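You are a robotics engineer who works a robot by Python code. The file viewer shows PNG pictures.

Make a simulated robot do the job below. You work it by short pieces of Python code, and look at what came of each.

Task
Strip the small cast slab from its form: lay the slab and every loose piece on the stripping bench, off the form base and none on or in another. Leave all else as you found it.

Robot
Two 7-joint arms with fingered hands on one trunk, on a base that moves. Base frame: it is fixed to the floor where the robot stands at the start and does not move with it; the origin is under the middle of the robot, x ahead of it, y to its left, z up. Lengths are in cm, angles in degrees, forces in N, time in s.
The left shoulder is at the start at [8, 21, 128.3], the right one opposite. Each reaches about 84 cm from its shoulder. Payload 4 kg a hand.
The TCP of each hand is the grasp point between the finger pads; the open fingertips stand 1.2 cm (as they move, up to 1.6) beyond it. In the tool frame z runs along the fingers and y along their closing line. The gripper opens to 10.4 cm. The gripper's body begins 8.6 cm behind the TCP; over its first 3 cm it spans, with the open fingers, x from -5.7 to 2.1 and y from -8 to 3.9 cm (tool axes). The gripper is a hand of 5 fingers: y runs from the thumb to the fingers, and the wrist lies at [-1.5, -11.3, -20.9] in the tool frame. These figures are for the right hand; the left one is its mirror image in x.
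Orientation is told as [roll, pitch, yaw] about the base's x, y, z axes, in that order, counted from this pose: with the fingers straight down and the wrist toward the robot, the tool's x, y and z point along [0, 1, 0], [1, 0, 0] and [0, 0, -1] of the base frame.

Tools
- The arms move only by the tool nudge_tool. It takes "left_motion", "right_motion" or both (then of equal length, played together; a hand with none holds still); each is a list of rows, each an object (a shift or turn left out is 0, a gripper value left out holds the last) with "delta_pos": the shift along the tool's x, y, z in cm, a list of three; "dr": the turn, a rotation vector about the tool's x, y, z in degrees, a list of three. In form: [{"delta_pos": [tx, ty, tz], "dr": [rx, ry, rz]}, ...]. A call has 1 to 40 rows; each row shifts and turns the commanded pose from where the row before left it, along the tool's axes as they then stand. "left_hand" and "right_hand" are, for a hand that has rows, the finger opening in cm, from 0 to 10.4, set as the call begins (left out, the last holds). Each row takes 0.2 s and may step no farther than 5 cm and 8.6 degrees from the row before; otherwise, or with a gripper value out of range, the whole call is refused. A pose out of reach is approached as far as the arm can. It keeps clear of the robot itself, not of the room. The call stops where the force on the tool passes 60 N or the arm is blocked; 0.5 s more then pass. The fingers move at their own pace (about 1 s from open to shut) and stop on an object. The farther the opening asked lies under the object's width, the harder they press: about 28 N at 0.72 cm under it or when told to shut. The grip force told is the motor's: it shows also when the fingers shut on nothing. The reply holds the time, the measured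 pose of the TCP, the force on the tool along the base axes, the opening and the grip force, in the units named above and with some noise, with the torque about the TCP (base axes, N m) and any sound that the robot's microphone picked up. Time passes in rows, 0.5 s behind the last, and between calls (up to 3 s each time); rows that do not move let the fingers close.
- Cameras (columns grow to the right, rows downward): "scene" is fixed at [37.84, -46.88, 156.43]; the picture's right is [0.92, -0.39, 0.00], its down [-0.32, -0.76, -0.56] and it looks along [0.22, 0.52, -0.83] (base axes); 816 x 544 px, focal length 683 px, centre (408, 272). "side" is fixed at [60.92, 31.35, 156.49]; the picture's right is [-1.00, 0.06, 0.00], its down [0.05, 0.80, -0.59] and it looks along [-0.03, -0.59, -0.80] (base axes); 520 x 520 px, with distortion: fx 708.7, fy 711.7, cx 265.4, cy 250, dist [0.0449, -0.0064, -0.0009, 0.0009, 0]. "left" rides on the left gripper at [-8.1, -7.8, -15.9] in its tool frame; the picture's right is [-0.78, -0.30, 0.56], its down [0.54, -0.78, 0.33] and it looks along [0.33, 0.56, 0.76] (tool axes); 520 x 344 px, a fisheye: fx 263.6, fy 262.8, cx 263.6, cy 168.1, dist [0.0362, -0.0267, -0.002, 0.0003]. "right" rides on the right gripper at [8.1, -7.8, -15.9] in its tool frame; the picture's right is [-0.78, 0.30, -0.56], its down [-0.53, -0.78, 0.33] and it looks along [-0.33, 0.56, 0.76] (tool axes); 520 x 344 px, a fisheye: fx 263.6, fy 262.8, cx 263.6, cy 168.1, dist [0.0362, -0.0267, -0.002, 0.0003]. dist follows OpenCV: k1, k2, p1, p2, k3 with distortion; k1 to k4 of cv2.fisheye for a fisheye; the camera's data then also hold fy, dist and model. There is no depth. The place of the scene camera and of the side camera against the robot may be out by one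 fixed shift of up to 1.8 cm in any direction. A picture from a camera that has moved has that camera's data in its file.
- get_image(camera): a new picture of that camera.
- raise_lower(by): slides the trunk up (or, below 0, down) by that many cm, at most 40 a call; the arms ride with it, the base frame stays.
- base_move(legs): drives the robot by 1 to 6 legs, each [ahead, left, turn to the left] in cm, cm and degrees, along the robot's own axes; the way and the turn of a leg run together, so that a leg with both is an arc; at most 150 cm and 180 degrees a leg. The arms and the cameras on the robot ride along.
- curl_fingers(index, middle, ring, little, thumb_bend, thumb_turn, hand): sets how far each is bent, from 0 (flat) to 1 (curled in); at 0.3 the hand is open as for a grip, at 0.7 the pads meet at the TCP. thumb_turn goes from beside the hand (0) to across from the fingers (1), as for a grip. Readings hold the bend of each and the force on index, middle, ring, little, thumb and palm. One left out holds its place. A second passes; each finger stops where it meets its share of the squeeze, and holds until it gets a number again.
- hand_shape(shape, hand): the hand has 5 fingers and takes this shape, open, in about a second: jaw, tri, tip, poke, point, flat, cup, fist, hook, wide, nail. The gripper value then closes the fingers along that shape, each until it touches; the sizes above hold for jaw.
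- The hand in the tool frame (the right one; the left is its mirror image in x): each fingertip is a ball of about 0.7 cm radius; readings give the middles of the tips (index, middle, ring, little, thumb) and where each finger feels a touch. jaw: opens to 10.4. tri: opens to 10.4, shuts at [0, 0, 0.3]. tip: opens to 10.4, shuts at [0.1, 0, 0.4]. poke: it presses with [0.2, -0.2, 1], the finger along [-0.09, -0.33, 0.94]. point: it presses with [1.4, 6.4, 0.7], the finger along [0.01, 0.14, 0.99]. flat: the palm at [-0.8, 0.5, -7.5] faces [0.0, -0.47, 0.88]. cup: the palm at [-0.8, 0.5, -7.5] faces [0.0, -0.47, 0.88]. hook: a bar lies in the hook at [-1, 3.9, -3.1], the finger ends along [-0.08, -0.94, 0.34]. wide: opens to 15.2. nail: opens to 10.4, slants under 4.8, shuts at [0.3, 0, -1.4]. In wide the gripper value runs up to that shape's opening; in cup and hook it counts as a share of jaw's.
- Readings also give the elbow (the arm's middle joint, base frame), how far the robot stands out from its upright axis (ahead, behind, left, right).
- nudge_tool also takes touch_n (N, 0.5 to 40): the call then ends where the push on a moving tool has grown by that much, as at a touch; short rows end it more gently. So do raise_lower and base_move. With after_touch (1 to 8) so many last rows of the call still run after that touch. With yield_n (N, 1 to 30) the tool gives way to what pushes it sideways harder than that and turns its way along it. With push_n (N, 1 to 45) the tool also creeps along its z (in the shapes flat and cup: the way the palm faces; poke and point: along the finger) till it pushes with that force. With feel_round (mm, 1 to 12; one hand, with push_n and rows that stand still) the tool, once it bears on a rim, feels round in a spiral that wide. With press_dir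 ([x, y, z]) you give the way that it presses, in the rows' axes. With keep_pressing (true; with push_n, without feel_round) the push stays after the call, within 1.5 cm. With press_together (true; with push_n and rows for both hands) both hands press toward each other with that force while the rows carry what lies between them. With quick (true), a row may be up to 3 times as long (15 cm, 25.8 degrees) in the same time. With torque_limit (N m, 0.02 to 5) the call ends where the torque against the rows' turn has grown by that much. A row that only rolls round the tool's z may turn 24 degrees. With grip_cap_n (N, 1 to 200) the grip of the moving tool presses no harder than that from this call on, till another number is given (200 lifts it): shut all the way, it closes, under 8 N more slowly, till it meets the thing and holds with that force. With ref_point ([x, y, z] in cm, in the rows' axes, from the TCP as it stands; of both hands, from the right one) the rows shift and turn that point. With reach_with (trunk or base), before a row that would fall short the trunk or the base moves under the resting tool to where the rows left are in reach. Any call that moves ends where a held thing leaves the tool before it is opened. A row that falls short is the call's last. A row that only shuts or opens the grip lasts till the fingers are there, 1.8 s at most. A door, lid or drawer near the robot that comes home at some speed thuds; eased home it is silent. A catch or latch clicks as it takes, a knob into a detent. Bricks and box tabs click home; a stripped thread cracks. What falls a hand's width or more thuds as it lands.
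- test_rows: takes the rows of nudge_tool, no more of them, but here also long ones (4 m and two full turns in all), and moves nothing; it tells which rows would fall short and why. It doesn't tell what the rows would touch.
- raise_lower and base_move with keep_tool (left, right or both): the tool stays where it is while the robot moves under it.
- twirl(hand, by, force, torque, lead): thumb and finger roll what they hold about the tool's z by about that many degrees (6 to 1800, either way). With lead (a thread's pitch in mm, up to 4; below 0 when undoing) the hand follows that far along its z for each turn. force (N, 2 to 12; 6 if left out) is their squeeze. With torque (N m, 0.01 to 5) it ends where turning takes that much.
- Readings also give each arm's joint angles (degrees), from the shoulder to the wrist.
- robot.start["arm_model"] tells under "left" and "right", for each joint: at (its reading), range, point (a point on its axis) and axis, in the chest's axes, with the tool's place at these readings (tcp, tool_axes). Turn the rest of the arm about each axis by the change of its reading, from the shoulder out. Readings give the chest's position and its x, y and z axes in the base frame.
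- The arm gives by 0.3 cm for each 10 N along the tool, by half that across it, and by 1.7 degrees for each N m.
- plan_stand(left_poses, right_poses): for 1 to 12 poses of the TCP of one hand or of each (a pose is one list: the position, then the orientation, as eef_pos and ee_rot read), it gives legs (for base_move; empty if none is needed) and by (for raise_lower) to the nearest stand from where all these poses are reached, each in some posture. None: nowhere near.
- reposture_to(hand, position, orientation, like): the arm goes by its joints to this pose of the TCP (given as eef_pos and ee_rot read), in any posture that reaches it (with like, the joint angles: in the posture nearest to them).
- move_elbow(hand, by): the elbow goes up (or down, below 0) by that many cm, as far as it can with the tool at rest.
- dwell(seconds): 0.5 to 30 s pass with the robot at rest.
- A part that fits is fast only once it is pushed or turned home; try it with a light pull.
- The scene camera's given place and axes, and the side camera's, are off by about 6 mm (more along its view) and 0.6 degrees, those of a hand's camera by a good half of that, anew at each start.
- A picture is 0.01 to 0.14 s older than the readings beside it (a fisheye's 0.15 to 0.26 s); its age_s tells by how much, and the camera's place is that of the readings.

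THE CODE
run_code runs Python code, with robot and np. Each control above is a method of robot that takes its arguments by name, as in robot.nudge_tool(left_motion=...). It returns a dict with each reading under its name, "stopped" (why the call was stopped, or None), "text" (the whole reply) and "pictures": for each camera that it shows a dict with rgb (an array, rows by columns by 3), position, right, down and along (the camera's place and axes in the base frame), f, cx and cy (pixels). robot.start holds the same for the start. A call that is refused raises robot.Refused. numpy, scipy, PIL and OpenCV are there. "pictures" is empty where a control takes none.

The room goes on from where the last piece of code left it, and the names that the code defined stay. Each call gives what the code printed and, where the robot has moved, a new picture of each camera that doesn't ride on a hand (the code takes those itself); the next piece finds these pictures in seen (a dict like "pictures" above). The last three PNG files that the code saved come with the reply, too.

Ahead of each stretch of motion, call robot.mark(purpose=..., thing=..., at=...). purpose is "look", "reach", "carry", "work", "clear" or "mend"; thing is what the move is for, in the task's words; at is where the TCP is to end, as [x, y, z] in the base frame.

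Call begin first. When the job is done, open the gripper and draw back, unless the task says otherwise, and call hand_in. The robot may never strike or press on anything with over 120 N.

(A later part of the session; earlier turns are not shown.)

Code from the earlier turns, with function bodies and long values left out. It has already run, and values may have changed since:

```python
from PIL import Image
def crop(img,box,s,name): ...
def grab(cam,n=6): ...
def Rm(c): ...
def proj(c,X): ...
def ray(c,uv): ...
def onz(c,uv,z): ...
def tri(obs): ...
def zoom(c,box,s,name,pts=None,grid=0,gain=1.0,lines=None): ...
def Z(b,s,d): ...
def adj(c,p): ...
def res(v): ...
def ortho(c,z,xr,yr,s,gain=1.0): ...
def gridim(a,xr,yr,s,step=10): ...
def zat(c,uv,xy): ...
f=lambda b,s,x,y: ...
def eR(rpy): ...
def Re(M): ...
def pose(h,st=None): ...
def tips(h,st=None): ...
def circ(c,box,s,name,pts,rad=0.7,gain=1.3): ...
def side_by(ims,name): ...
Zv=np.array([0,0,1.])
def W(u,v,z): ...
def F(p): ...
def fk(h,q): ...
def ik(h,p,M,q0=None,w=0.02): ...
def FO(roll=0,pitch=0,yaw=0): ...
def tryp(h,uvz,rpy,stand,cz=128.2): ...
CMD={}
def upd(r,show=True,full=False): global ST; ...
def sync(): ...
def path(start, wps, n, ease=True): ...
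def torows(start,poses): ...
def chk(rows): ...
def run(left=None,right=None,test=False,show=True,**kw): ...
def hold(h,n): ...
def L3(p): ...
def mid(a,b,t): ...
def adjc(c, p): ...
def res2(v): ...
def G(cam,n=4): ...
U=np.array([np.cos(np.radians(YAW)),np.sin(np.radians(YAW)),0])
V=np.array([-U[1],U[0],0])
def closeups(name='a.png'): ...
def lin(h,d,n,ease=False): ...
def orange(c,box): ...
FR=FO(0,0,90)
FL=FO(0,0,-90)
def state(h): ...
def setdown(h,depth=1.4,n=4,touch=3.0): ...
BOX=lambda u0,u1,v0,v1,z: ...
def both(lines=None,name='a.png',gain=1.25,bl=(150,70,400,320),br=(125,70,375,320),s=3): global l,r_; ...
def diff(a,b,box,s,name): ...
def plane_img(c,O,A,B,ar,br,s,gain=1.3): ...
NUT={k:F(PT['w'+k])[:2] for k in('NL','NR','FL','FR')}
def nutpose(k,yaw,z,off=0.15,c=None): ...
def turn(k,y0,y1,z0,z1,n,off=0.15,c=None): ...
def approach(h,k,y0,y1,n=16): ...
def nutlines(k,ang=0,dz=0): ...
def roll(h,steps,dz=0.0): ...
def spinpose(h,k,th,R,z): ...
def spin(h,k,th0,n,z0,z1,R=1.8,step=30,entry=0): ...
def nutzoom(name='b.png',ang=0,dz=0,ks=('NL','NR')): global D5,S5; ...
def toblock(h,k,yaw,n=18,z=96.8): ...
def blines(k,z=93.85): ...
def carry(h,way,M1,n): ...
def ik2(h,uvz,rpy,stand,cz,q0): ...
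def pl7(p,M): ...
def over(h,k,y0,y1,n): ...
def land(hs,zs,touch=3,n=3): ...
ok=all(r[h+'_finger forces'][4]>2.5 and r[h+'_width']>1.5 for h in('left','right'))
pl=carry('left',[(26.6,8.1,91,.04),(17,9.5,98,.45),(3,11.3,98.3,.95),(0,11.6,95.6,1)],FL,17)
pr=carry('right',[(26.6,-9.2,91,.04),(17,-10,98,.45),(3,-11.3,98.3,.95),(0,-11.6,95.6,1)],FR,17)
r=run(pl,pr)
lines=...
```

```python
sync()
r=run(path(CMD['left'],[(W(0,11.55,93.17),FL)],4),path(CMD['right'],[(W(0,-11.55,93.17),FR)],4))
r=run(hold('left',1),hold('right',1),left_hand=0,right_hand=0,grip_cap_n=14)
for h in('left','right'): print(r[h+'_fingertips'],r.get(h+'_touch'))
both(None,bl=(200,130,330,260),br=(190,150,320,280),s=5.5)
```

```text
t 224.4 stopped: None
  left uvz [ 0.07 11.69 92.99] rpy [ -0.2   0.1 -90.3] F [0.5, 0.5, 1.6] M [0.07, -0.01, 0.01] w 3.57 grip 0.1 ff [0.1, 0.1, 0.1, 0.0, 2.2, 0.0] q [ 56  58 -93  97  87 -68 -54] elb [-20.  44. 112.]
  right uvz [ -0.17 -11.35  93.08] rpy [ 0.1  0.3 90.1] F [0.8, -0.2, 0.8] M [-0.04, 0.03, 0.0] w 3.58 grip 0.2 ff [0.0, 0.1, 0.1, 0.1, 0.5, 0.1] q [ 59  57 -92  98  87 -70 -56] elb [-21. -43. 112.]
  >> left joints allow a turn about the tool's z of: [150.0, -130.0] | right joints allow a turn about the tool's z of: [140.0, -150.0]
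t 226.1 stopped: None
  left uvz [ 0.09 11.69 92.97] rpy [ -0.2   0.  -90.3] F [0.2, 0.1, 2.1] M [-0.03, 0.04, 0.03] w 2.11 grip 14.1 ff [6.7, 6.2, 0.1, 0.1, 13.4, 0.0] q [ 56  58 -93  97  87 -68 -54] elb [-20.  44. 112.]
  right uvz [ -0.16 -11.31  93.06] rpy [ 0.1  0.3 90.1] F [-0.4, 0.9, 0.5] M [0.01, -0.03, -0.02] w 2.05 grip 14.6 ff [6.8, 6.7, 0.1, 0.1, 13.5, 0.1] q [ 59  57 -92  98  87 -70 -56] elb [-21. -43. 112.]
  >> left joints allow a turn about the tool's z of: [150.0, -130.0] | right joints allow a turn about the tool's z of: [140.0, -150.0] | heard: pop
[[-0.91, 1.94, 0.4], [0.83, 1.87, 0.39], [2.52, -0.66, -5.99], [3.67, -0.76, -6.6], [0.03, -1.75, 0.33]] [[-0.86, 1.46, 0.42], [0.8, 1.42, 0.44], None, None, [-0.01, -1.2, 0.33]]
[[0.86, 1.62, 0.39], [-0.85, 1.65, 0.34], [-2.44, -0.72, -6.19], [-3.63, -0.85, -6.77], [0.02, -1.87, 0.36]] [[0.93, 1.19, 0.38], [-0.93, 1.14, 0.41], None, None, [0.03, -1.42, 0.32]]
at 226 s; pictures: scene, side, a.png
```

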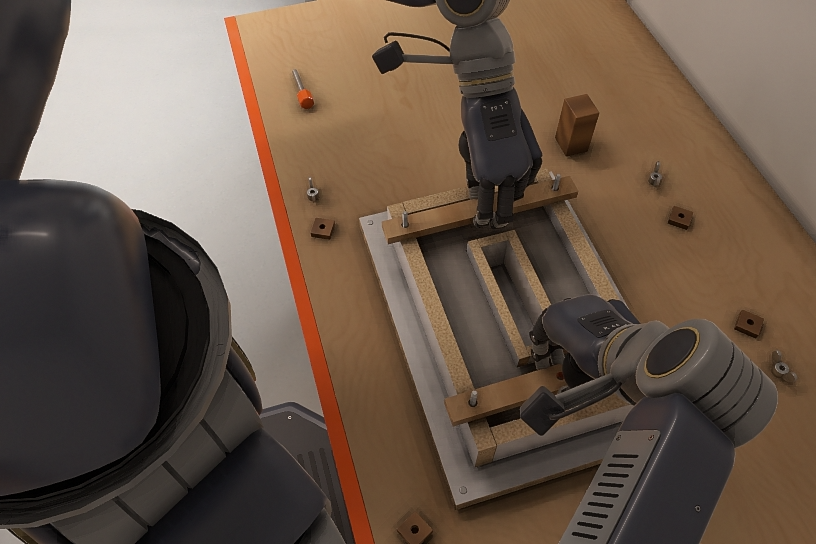

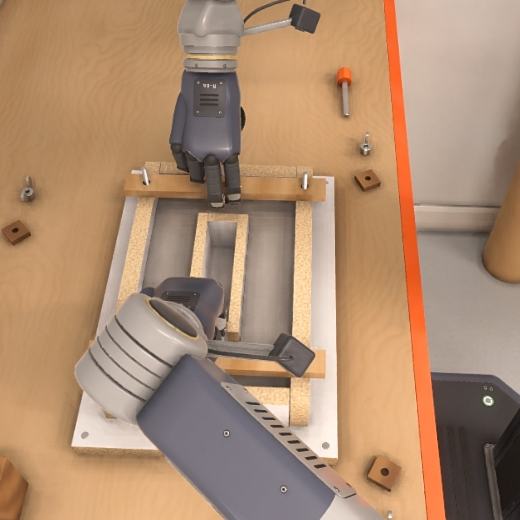

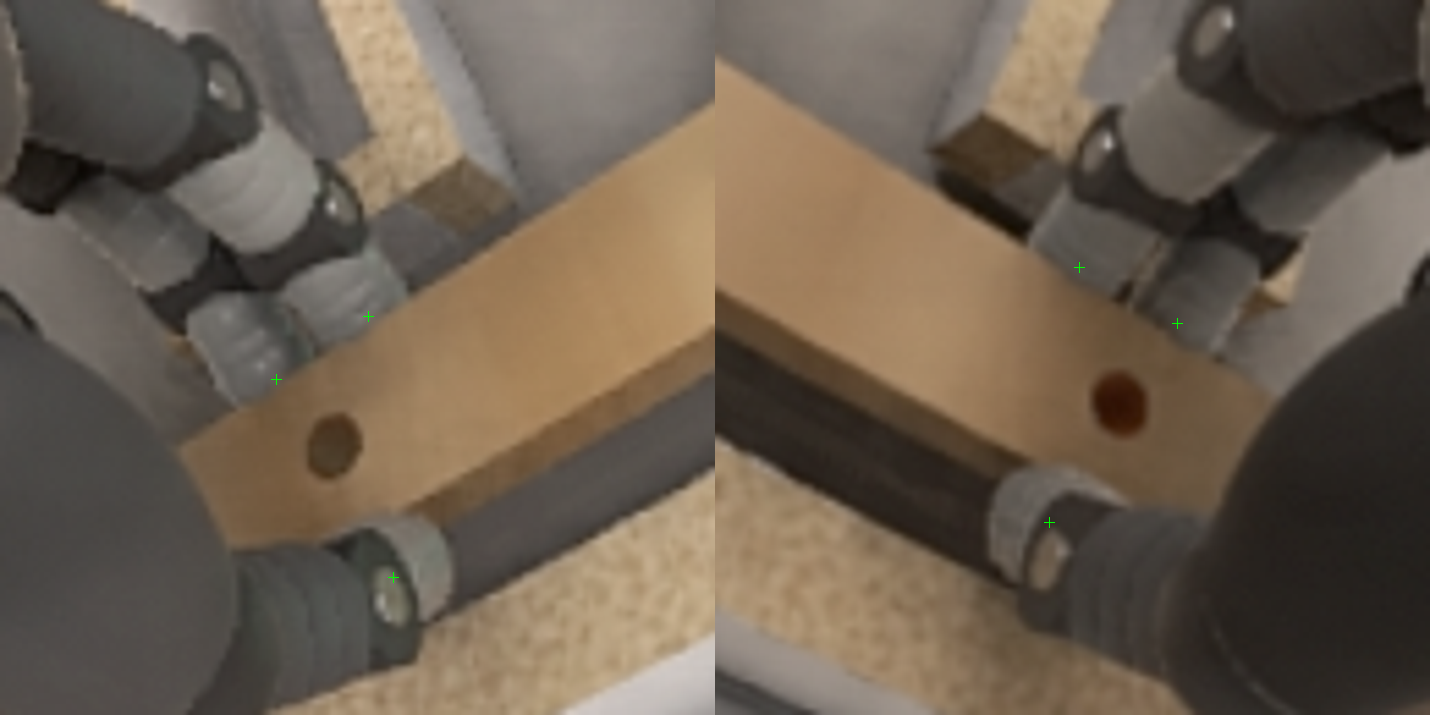

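```python
robot.mark(purpose='work',thing='cross bars: lift them off the studs',at=L3(W(0,-11.55,98)))
r=run(lin('left',[0,0,4.9],11),lin('right',[0,0,4.9],11),touch_n=9)
both(None,bl=(110,0,520,344),br=(0,0,410,344),s=1.8)
```

```text
t 228.8 stopped: None
  left uvz [ 0.16 11.5  98.04] rpy [ -0.2   0.  -90.3] F [-0.5, 0.2, -1.2] M [0.0, -0.01, 0.0] w 2.11 grip 13.9 ff [6.8, 6.6, 0.1, 0.1, 13.5, 0.0] q [ 55  63 -88 101  91 -72 -49] elb [-19.  45. 114.]
  right uvz [ -0.14 -11.23  98.04] rpy [ 0.2  0.3 90.1] F [0.0, -0.6, -0.7] M [-0.03, 0.02, -0.05] w 2.05 grip 14.3 ff [6.8, 6.4, 0.1, 0.0, 13.4, 0.0] q [ 57  62 -87 101  91 -74 -51] elb [-20. -43. 114.]
  >> left joints allow a turn about the tool's z of: [150.0, -120.0] | right joints allow a turn about the tool's z of: [120.0, -150.0]
at 229 s; pictures: scene, side, a.png
```

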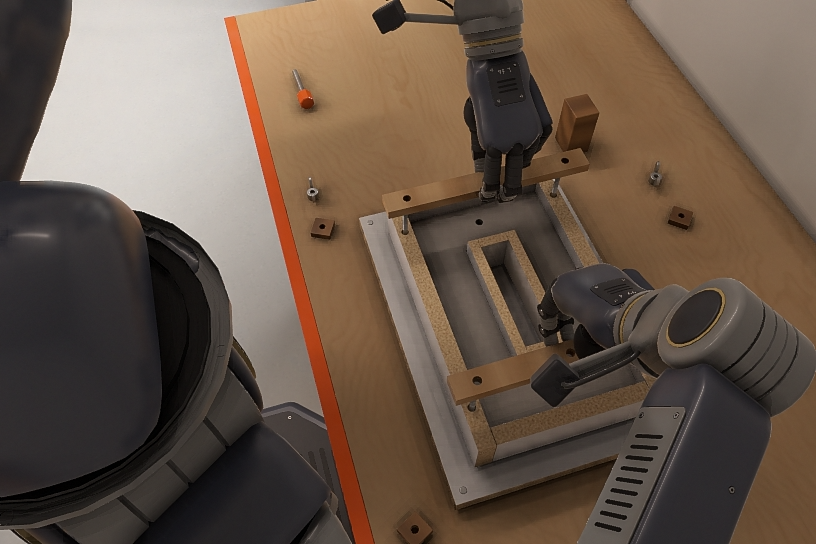

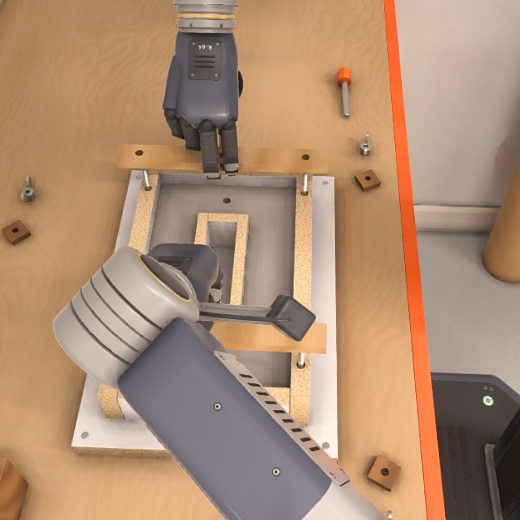

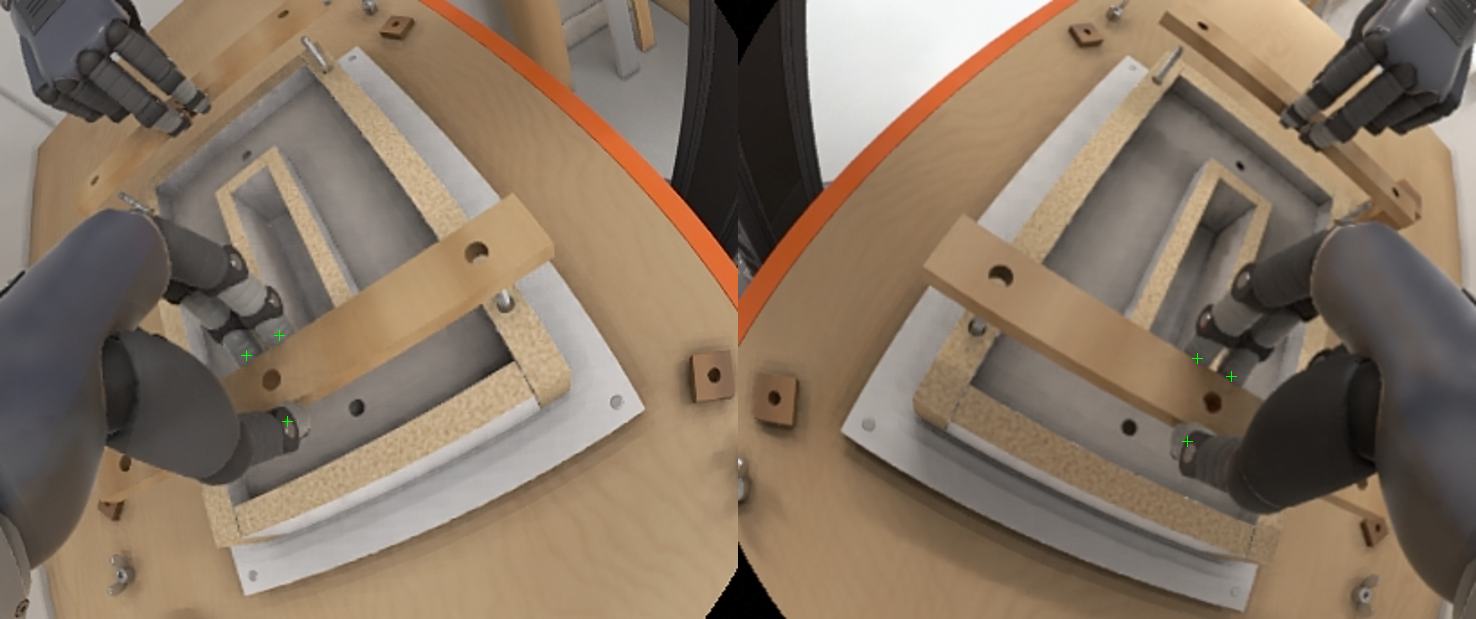

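```python
sync(); M1=FO(0,0,0)
robot.mark(purpose='carry',thing='cross bars to the stripping bench',at=L3(W(24,-39,86.2)))
pl=carry('left',[(8,24,98.6,.35),(22.5,38,97,.92),(25.8,40.3,92,1),(26,40.5,87,1)],M1,22)
pr=carry('right',[(7.5,-23.5,98.6,.35),(21,-36.5,96.5,.92),(23.8,-38.8,92,1),(24,-39,87,1)],M1,22)
run(pl,pr,test=True)
r=run(pl,pr)
r=land(('left','right'),(86.05,86.1))
```

```text
{'left_motion': (np.float64(2.64), np.float64(6.35)), 'right_motion': (np.float64(2.48), np.float64(6.22))}
every row is in reach
left fingertips at the last pose, as now bent (base frame): [[95.4, 21.7, 86.7], [95.6, 23.5, 86.8], [93.4, 25.3, 93.7], [93.3, 26.5, 94.1], [91.9, 22.9, 86.8]]
right fingertips at the last pose, as now bent (base frame): [[85.3, -55.7, 86.6], [85.3, -57.5, 86.6], [83.0, -58.9, 93.6], [82.8, -60.0, 94.1], [81.8, -56.2, 86.7]]
t 233.7 stopped: None
  left uvz [25.94 40.77 87.14] rpy [-0.3 -0.5 -0. ] F [0.0, -0.3, -0.4] M [0.0, 0.0, -0.03] w 2.11 grip 13.8 ff [6.7, 6.3, 0.0, 0.1, 13.1, 0.0] q [ 46  63 -79  42  67 -39  -6] elb [-15.  42. 114.]
  right uvz [ 23.94 -39.02  86.96] rpy [ 0.3 -0.3 -0.1] F [0.3, 1.2, 0.1] M [0.03, -0.01, 0.02] w 2.1 grip 13.9 ff [7.6, 6.3, 0.0, 0.0, 13.8, 0.0] q [ 50  61 -79  48  64 -41  -3] elb [-18. -41. 114.]
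  >> left joints allow a turn about the tool's z of: [30.0, -80.0] | right joints allow a turn about the tool's z of: [90.0, -40.0]
t 235.1 stopped: stopped in row 3 (left hand): the force on the tool changed by as much as was asked; the commanded pose now lies on the row's line, as far along as the tool got
  left uvz [26.02 40.62 86.08] rpy [-0.2 -0.4 -0. ] F [-1.7, -0.6, -0.8] M [0.0, 0.03, -0.03] w 2.17 grip 13.6 ff [8.1, 5.5, 0.0, 0.0, 13.9, 0.0] q [ 45  62 -79  40  68 -38  -7] elb [-15.  42. 114.]
  right uvz [ 23.89 -39.21  86.2 ] rpy [ 0.3 -0.2 -0.1] F [-0.1, -0.5, -0.5] M [0.01, 0.01, -0.02] w 2.1 grip 14.0 ff [7.6, 6.1, 0.0, 0.1, 13.8, 0.0] q [ 50  60 -79  47  64 -40  -4] elb [-17. -41. 113.]
  >> left joints allow a turn about the tool's z of: [30.0, -80.0] | right joints allow a turn about the tool's z of: [90.0, -40.0] | stopped in row 3 (left hand): the force on the tool changed by as much as was asked; the commanded pose now lies on the row's line, as far along as the tool got
at 235 s; pictures: scene, side
```

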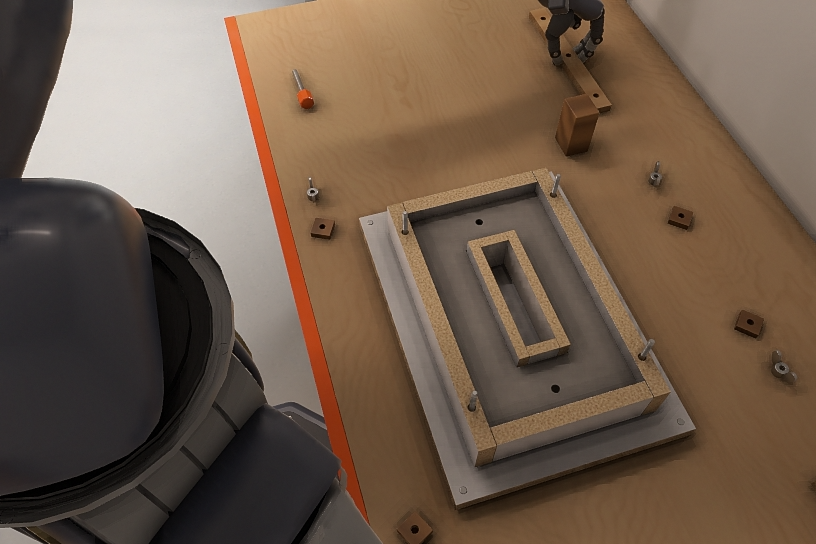

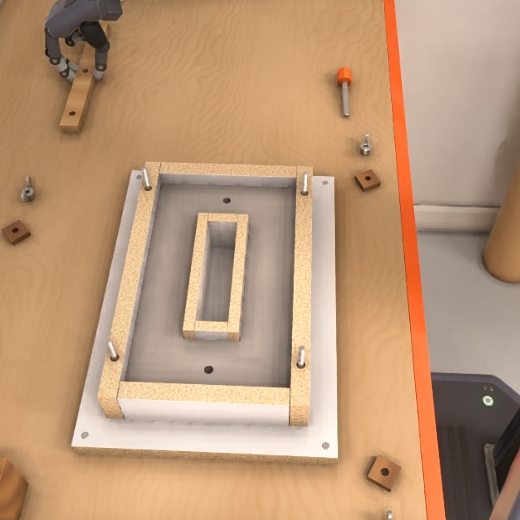

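```python
S7=G('scene',8);D7=G('side',8)
def top(c,z,ur=(-14,14),vr=(-19,19),s=24,gain=1.3):
    return plane_img(c,W(0,0,z),-V,U,(-vr[1],-vr[0]),ur,s,gain)
top(S7,91.9,s=34,gain=1.5).save('a.png'); top(D7,91.9,s=34,gain=1.0).save('b.png')
```

```text
at 235 s; pictures: a.png, b.png
```

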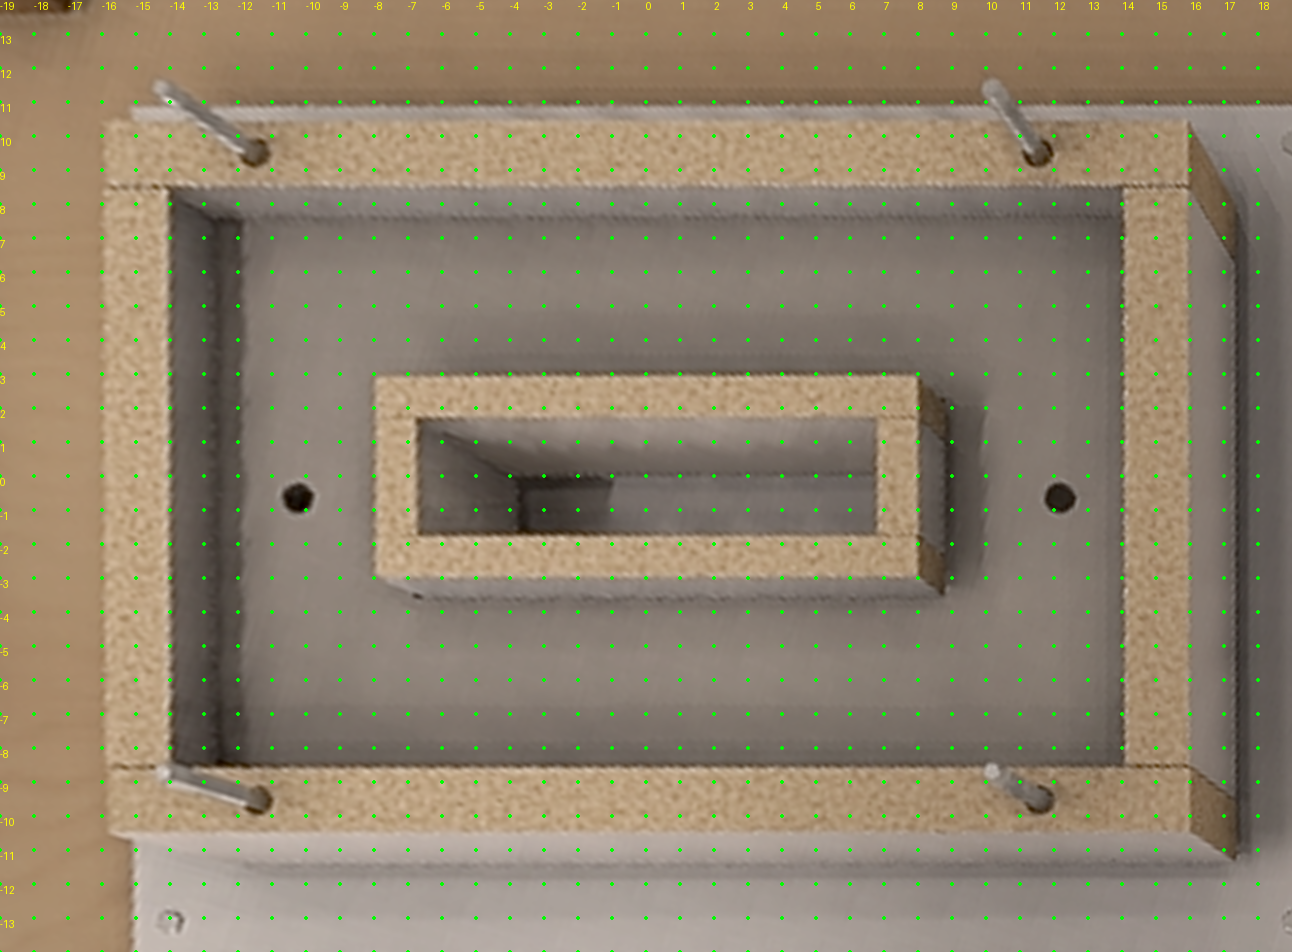

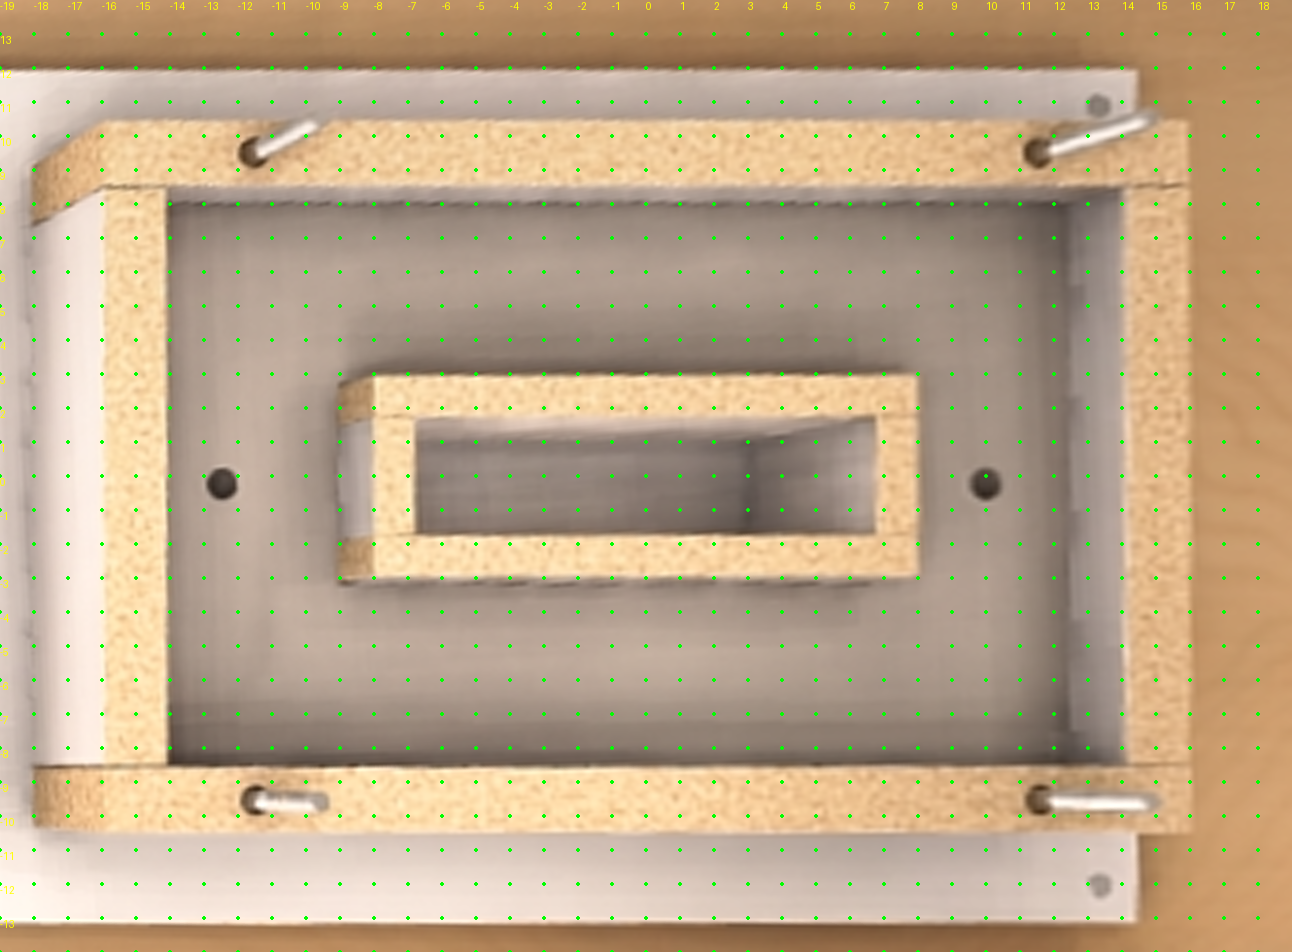

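```python
robot.mark(purpose='clear',thing='cross bars',at=L3(W(24,-39,91)))
r=run(hold('left',1),hold('right',1),left_hand=4.0,right_hand=4.0,show=False); sync()
robot.mark(purpose='reach',thing='end walls of the form',at=L3(W(0,-15.03,91.35)))
pl=carry('left',[(25.3,40.3,91.5,.04),(13,31,98,.5),(1.5,17,97.5,.96),(0,15.05,94,1)],FL,20)
pr=carry('right',[(23.3,-38.7,91,.04),(12,-30,97,.5),(1.5,-17,97.5,.96),(0,-15.03,94,1)],FR,20)
run(pl,pr,test=True)
r=run(pl,pr)
both(BOX(-8.5,8.5,14.1,16,91.9)+BOX(-8.5,8.5,-14.1,-15.95,91.9))
```

```text
{'left_motion': (np.float64(3.12), np.float64(6.64)), 'right_motion': (np.float64(2.79), np.float64(6.56))}
every row is in reach
left fingertips at the last pose, as now bent (base frame): [[64.1, -2.8, 93.6], [65.8, -3.0, 93.6], [67.8, 0.2, 99.8], [69.0, 0.2, 100.4], [65.5, 2.5, 93.8]]
right fingertips at the last pose, as now bent (base frame): [[61.7, -27.2, 93.7], [63.4, -27.4, 93.7], [64.7, -30.8, 99.8], [65.9, -31.1, 100.4], [62.0, -32.7, 93.8]]
t 241.1 stopped: None
  left uvz [ 0.12 14.86 94.26] rpy [ -0.2   0.  -89.7] F [-0.4, -0.3, -0.2] M [-0.04, 0.0, 0.0] w 3.85 grip 0.1 ff [0.0, 0.0, 0.0, 0.1, 0.0, 0.0] q [ 61  57 -90  98  88 -73 -58] elb [-22.  45. 112.]
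  right uvz [  0.03 -15.05  94.05] rpy [ 0.3  0.  90. ] F [0.5, -0.3, 0.9] M [-0.01, -0.01, -0.04] w 3.99 grip 0.1 ff [0.1, 0.1, 0.1, 0.0, 0.1, 0.0] q [ 63  57 -89  96  89 -75 -61] elb [-23. -43. 112.]
  >> left joints allow a turn about the tool's z of: [150.0, -130.0] | right joints allow a turn about the tool's z of: [140.0, -140.0]
at 241 s; pictures: scene, side, a.png
```

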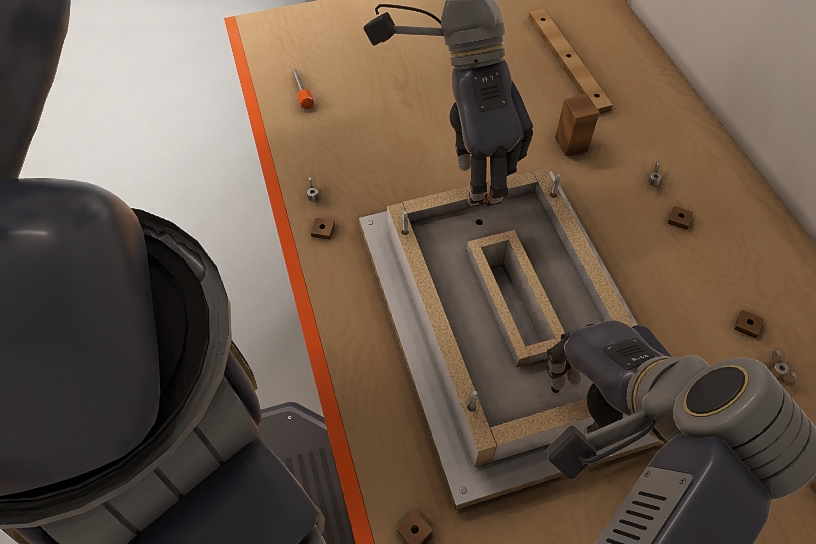

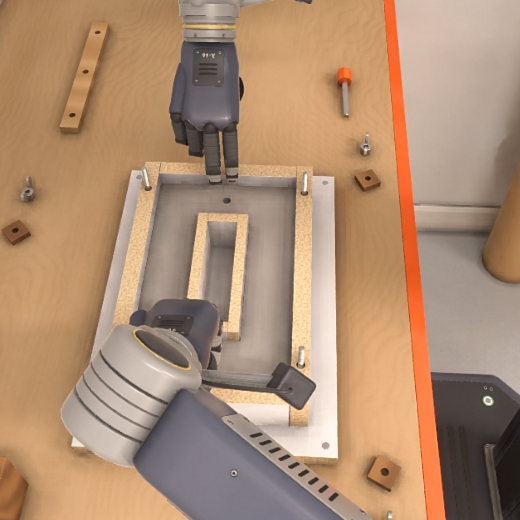

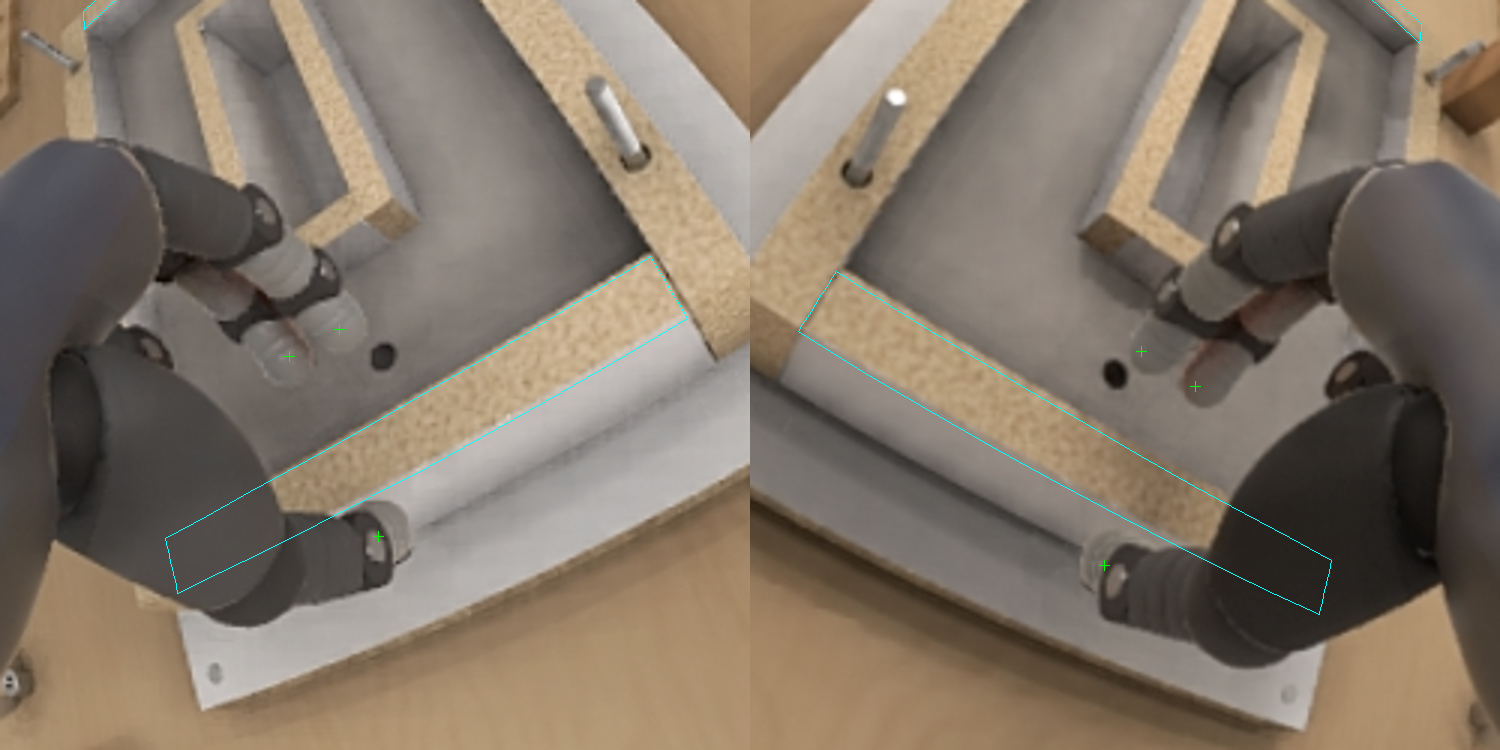

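```python
sync()
r=run(path(CMD['left'],[(W(0,15.05,91.4),FL)],4),path(CMD['right'],[(W(0,-15.03,91.4),FR)],4))
r=run(hold('left',1),hold('right',1),left_hand=0,right_hand=0,grip_cap_n=18)
for h in('left','right'): print(r[h+'_fingertips'],r.get(h+'_touch'))
ok=all(r[h+'_finger forces'][4]>4 and r[h+'_width']>0.9 for h in('left','right'))
if ok:
    robot.mark(purpose='work',thing='end walls: strip them from the slab',at=L3(W(0,-15.2,95)))
    r=run(lin('left',Zv*3.6+V*.15,8),lin('right',Zv*3.6-V*.15,8),touch_n=18)
both(None,bl=(110,0,520,344),br=(0,0,410,344),s=1.8)
```

```text
t 242.2 stopped: None
  left uvz [-0.04 15.17 91.39] rpy [  0.2  -0.1 -90.3] F [0.1, -0.4, 2.3] M [-0.06, -0.01, 0.01] w 3.84 grip 0.0 ff [1.2, 0.1, 0.0, 0.1, 0.1, 0.0] q [ 63  55 -94  95  87 -70 -62] elb [-23.  45. 111.]
  right uvz [  0.19 -14.77  91.33] rpy [-0.1  0.2 90.1] F [0.3, -0.4, 0.1] M [0.02, 0.0, -0.01] w 3.99 grip 0.1 ff [0.0, 0.0, 0.0, 0.1, 0.0, 0.0] q [ 63  55 -92  94  87 -72 -64] elb [-23. -43. 111.]
  >> left joints allow a turn about the tool's z of: [150.0, -190.0] | right joints allow a turn about the tool's z of: [190.0, -140.0]
t 244.1 stopped: None
  left uvz [-0.02 15.18 91.4 ] rpy [  0.2  -0.1 -90.1] F [0.5, 1.0, 0.4] M [-0.03, 0.01, 0.02] w 1.09 grip 18.1 ff [13.7, 7.4, 0.1, 0.1, 19.4, 0.0] q [ 63  55 -94  95  87 -70 -62] elb [-23.  45. 111.]
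  right uvz [  0.18 -14.75  91.33] rpy [-0.1  0.2 90.1] F [-0.2, 0.0, -0.2] M [0.06, -0.01, 0.0] w 1.24 grip 17.8 ff [8.6, 7.5, 0.1, 0.0, 16.4, 0.0] q [ 63  54 -92  94  87 -72 -64] elb [-23. -43. 111.]
  >> left joints allow a turn about the tool's z of: [150.0, -190.0] | right joints allow a turn about the tool's z of: [190.0, -140.0]
[[-0.94, 1.21, 0.36], [0.95, 1.27, 0.38], [2.58, -0.69, -6.06], [3.57, -0.77, -6.71], [-0.02, -1.6, 0.3]] [[-0.86, 0.87, 0.69], [0.95, 0.82, 0.36], None, None, [-0.01, -1.06, 0.34]]
[[0.91, 1.15, 0.47], [-0.8, 1.23, 0.38], [-2.56, -0.7, -6.16], [-3.54, -0.76, -6.63], [-0.04, -1.65, 0.29]] [[0.93, 0.85, 0.42], [-0.94, 0.74, 0.37], None, None, [0.03, -1.1, 0.28]]
t 246.2 stopped: None
  left uvz [-0.15 15.29 94.89] rpy [  0.2   0.  -90.1] F [-1.3, -0.2, -0.1] M [-0.02, 0.0, 0.02] w 1.0 grip 17.6 ff [10.3, 8.5, 0.0, 0.0, 18.9, 0.0] q [ 62  58 -90  99  89 -74 -58] elb [-22.  45. 113.]
  right uvz [ -0.02 -15.02  95.07] rpy [-0.1  0.2 90.1] F [-0.4, -0.1, -0.3] M [0.03, 0.03, 0.0] w 1.19 grip 17.6 ff [8.6, 7.8, 0.0, 0.0, 16.2, 0.0] q [ 63  58 -88  98  89 -76 -60] elb [-23. -44. 112.]
  >> left joints allow a turn about the tool's z of: [150.0, -130.0] | right joints allow a turn about the tool's z of: [140.0, -150.0] | heard: pop
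at 246 s; pictures: scene, side, a.png
```

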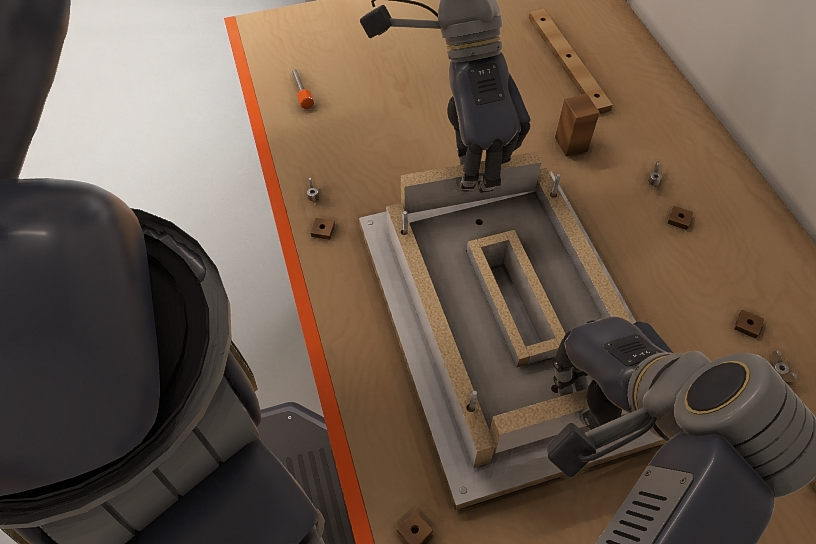

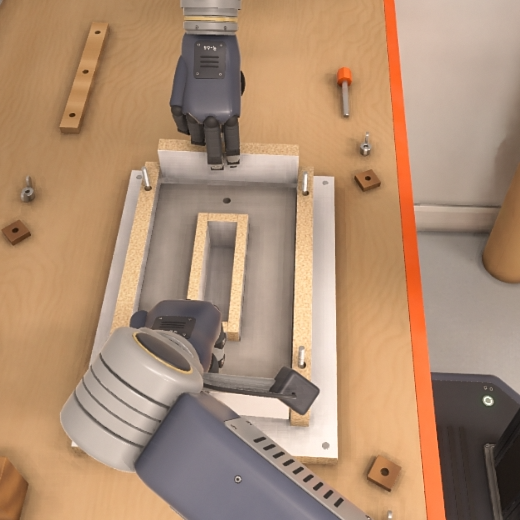

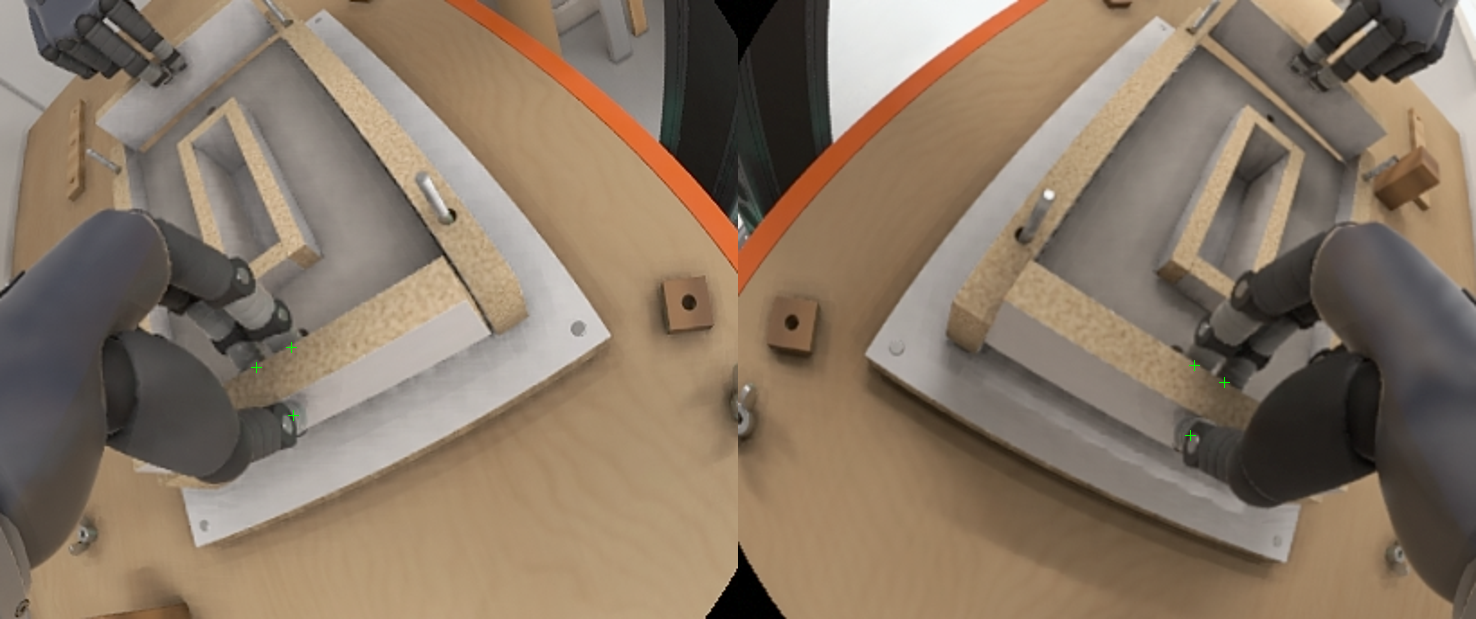

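```python
S8=G('scene',4);D8=G('side',4)
pL=F(pose('left')[0]);pR=F(pose('right')[0])
plane_img(S8,W(0,pL[1]-.95,0),U,Zv,(-13,13),(87,99),45,1.5).save('a.png')
plane_img(D8,W(0,pR[1]+.95,0),U,Zv,(-13,13),(87,99),45,1.0).save('b.png')
side_by([Image.open('a.png').copy()],'a.png')
top(D8,91.9,s=30,gain=1.0).save('c.png')
```

```text
at 246 s; pictures: b.png, a.png, c.png
```

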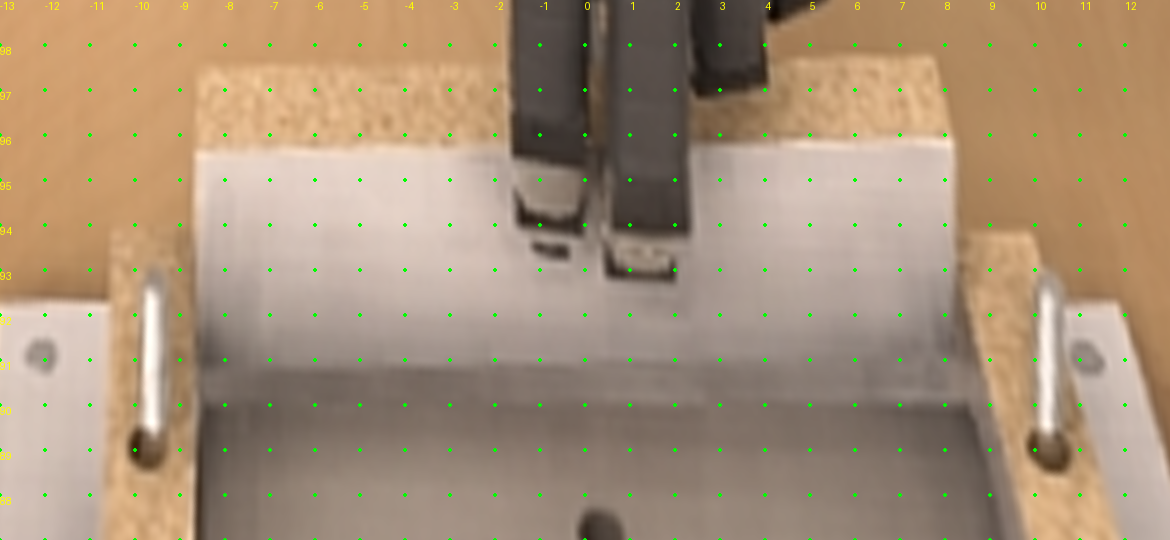

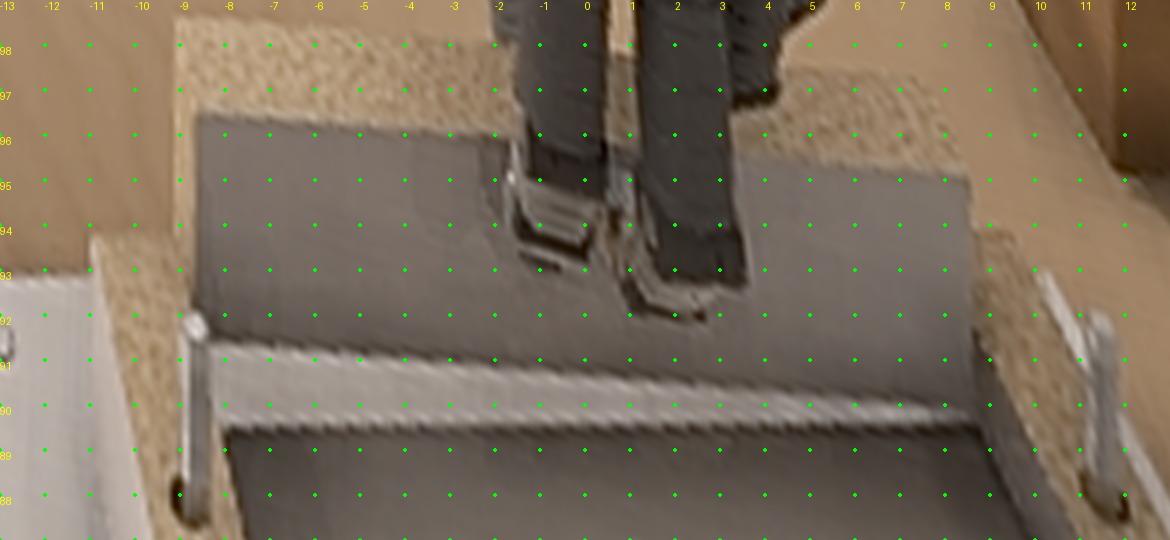

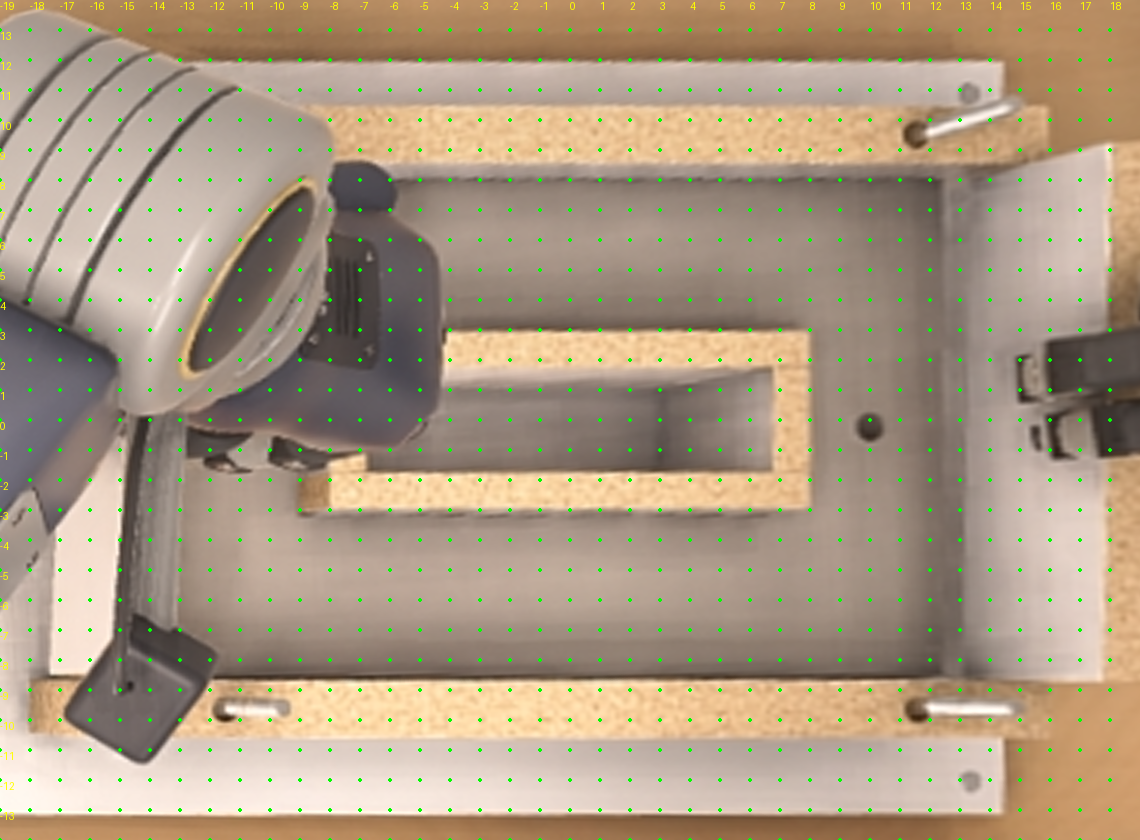

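```python
sync()
robot.mark(purpose='carry',thing='end walls to the stripping bench',at=L3(W(10,-37,89.5)))
def carryM(h,way,n): return path(CMD[h],[(W(*w[:3]),FO(*w[3])) for w in way],n)
pl=carryM('left',[(-.1,18.5,95.8,(0,0,-90)),(0.8,25,96,(0,0,-80)),(9,37.5,95,(3,0,-22)),(13.2,41.7,92.5,(4.3,0,-2)),(13.5,42,90.8,(4.3,0,0))],22)
pr=carryM('right',[(0,-18.3,95.8,(0,0,90)),(0.8,-24.5,95.8,(0,0,80)),(7,-33.5,94.5,(0,0,22)),(9.8,-36.8,92.3,(.7,0,2)),(10,-37,90.8,(.7,0,0))],22)
run(pl,pr,test=True)
r=run(pl,pr)
S8=G('scene',4);D8=G('side',4);l=G('left');r_=G('right')
pL=F(pose('left')[0]);pR=F(pose('right')[0])
a=plane_img(S8,W(pL[0]-.95,pL[1],0),-V,Zv,(-12,12),(83,95),40,1.5); b=plane_img(l,W(pL[0]-.95,pL[1],0),-V,Zv,(-12,12),(83,95),40,1.2); c=plane_img(r_,W(pR[0]-.95,pR[1],0),-V,Zv,(-12,12),(83,95),40,1.2)
a.save('a.png');b.save('b.png');c.save('c.png')
```

```text
{'left_motion': (np.float64(2.2), np.float64(6.02)), 'right_motion': (np.float64(2.18), np.float64(5.94))}
every row is in reach
left fingertips at the last pose, as now bent (base frame): [[82.5, 24.3, 90.3], [82.8, 26.2, 90.4], [81.1, 27.4, 97.4], [81.1, 28.5, 98.0], [79.8, 25.5, 90.5]]
right fingertips at the last pose, as now bent (base frame): [[71.3, -52.2, 90.4], [71.1, -53.9, 90.3], [69.2, -55.5, 97.2], [69.1, -56.7, 97.7], [68.4, -52.8, 90.4]]
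t 251.1 stopped: None
  left uvz [13.55 42.21 90.62] rpy [ 4.6  0.1 -0. ] F [-0.3, 0.2, -1.2] M [0.0, 0.01, 0.0] w 0.99 grip 18.2 ff [9.6, 8.4, 0.0, 0.1, 17.9, 0.1] q [ 75  55 -84  81  46 -53   6] elb [-28.  46. 111.]
  right uvz [ 10.27 -36.86  90.66] rpy [ 0.4 -0.2 -0.1] F [-0.6, -0.3, -1.5] M [-0.05, -0.03, -0.02] w 1.19 grip 18.1 ff [8.5, 7.8, 0.1, 0.0, 16.1, 0.0] q [ 81  50 -85  89  46 -56   6] elb [-31. -43. 109.]
  >> left joints allow a turn about the tool's z of: [100.0, -160.0] | right joints allow a turn about the tool's z of: [180.0, -150.0]
at 251 s; pictures: scene, side, a.png, b.png, c.png
```

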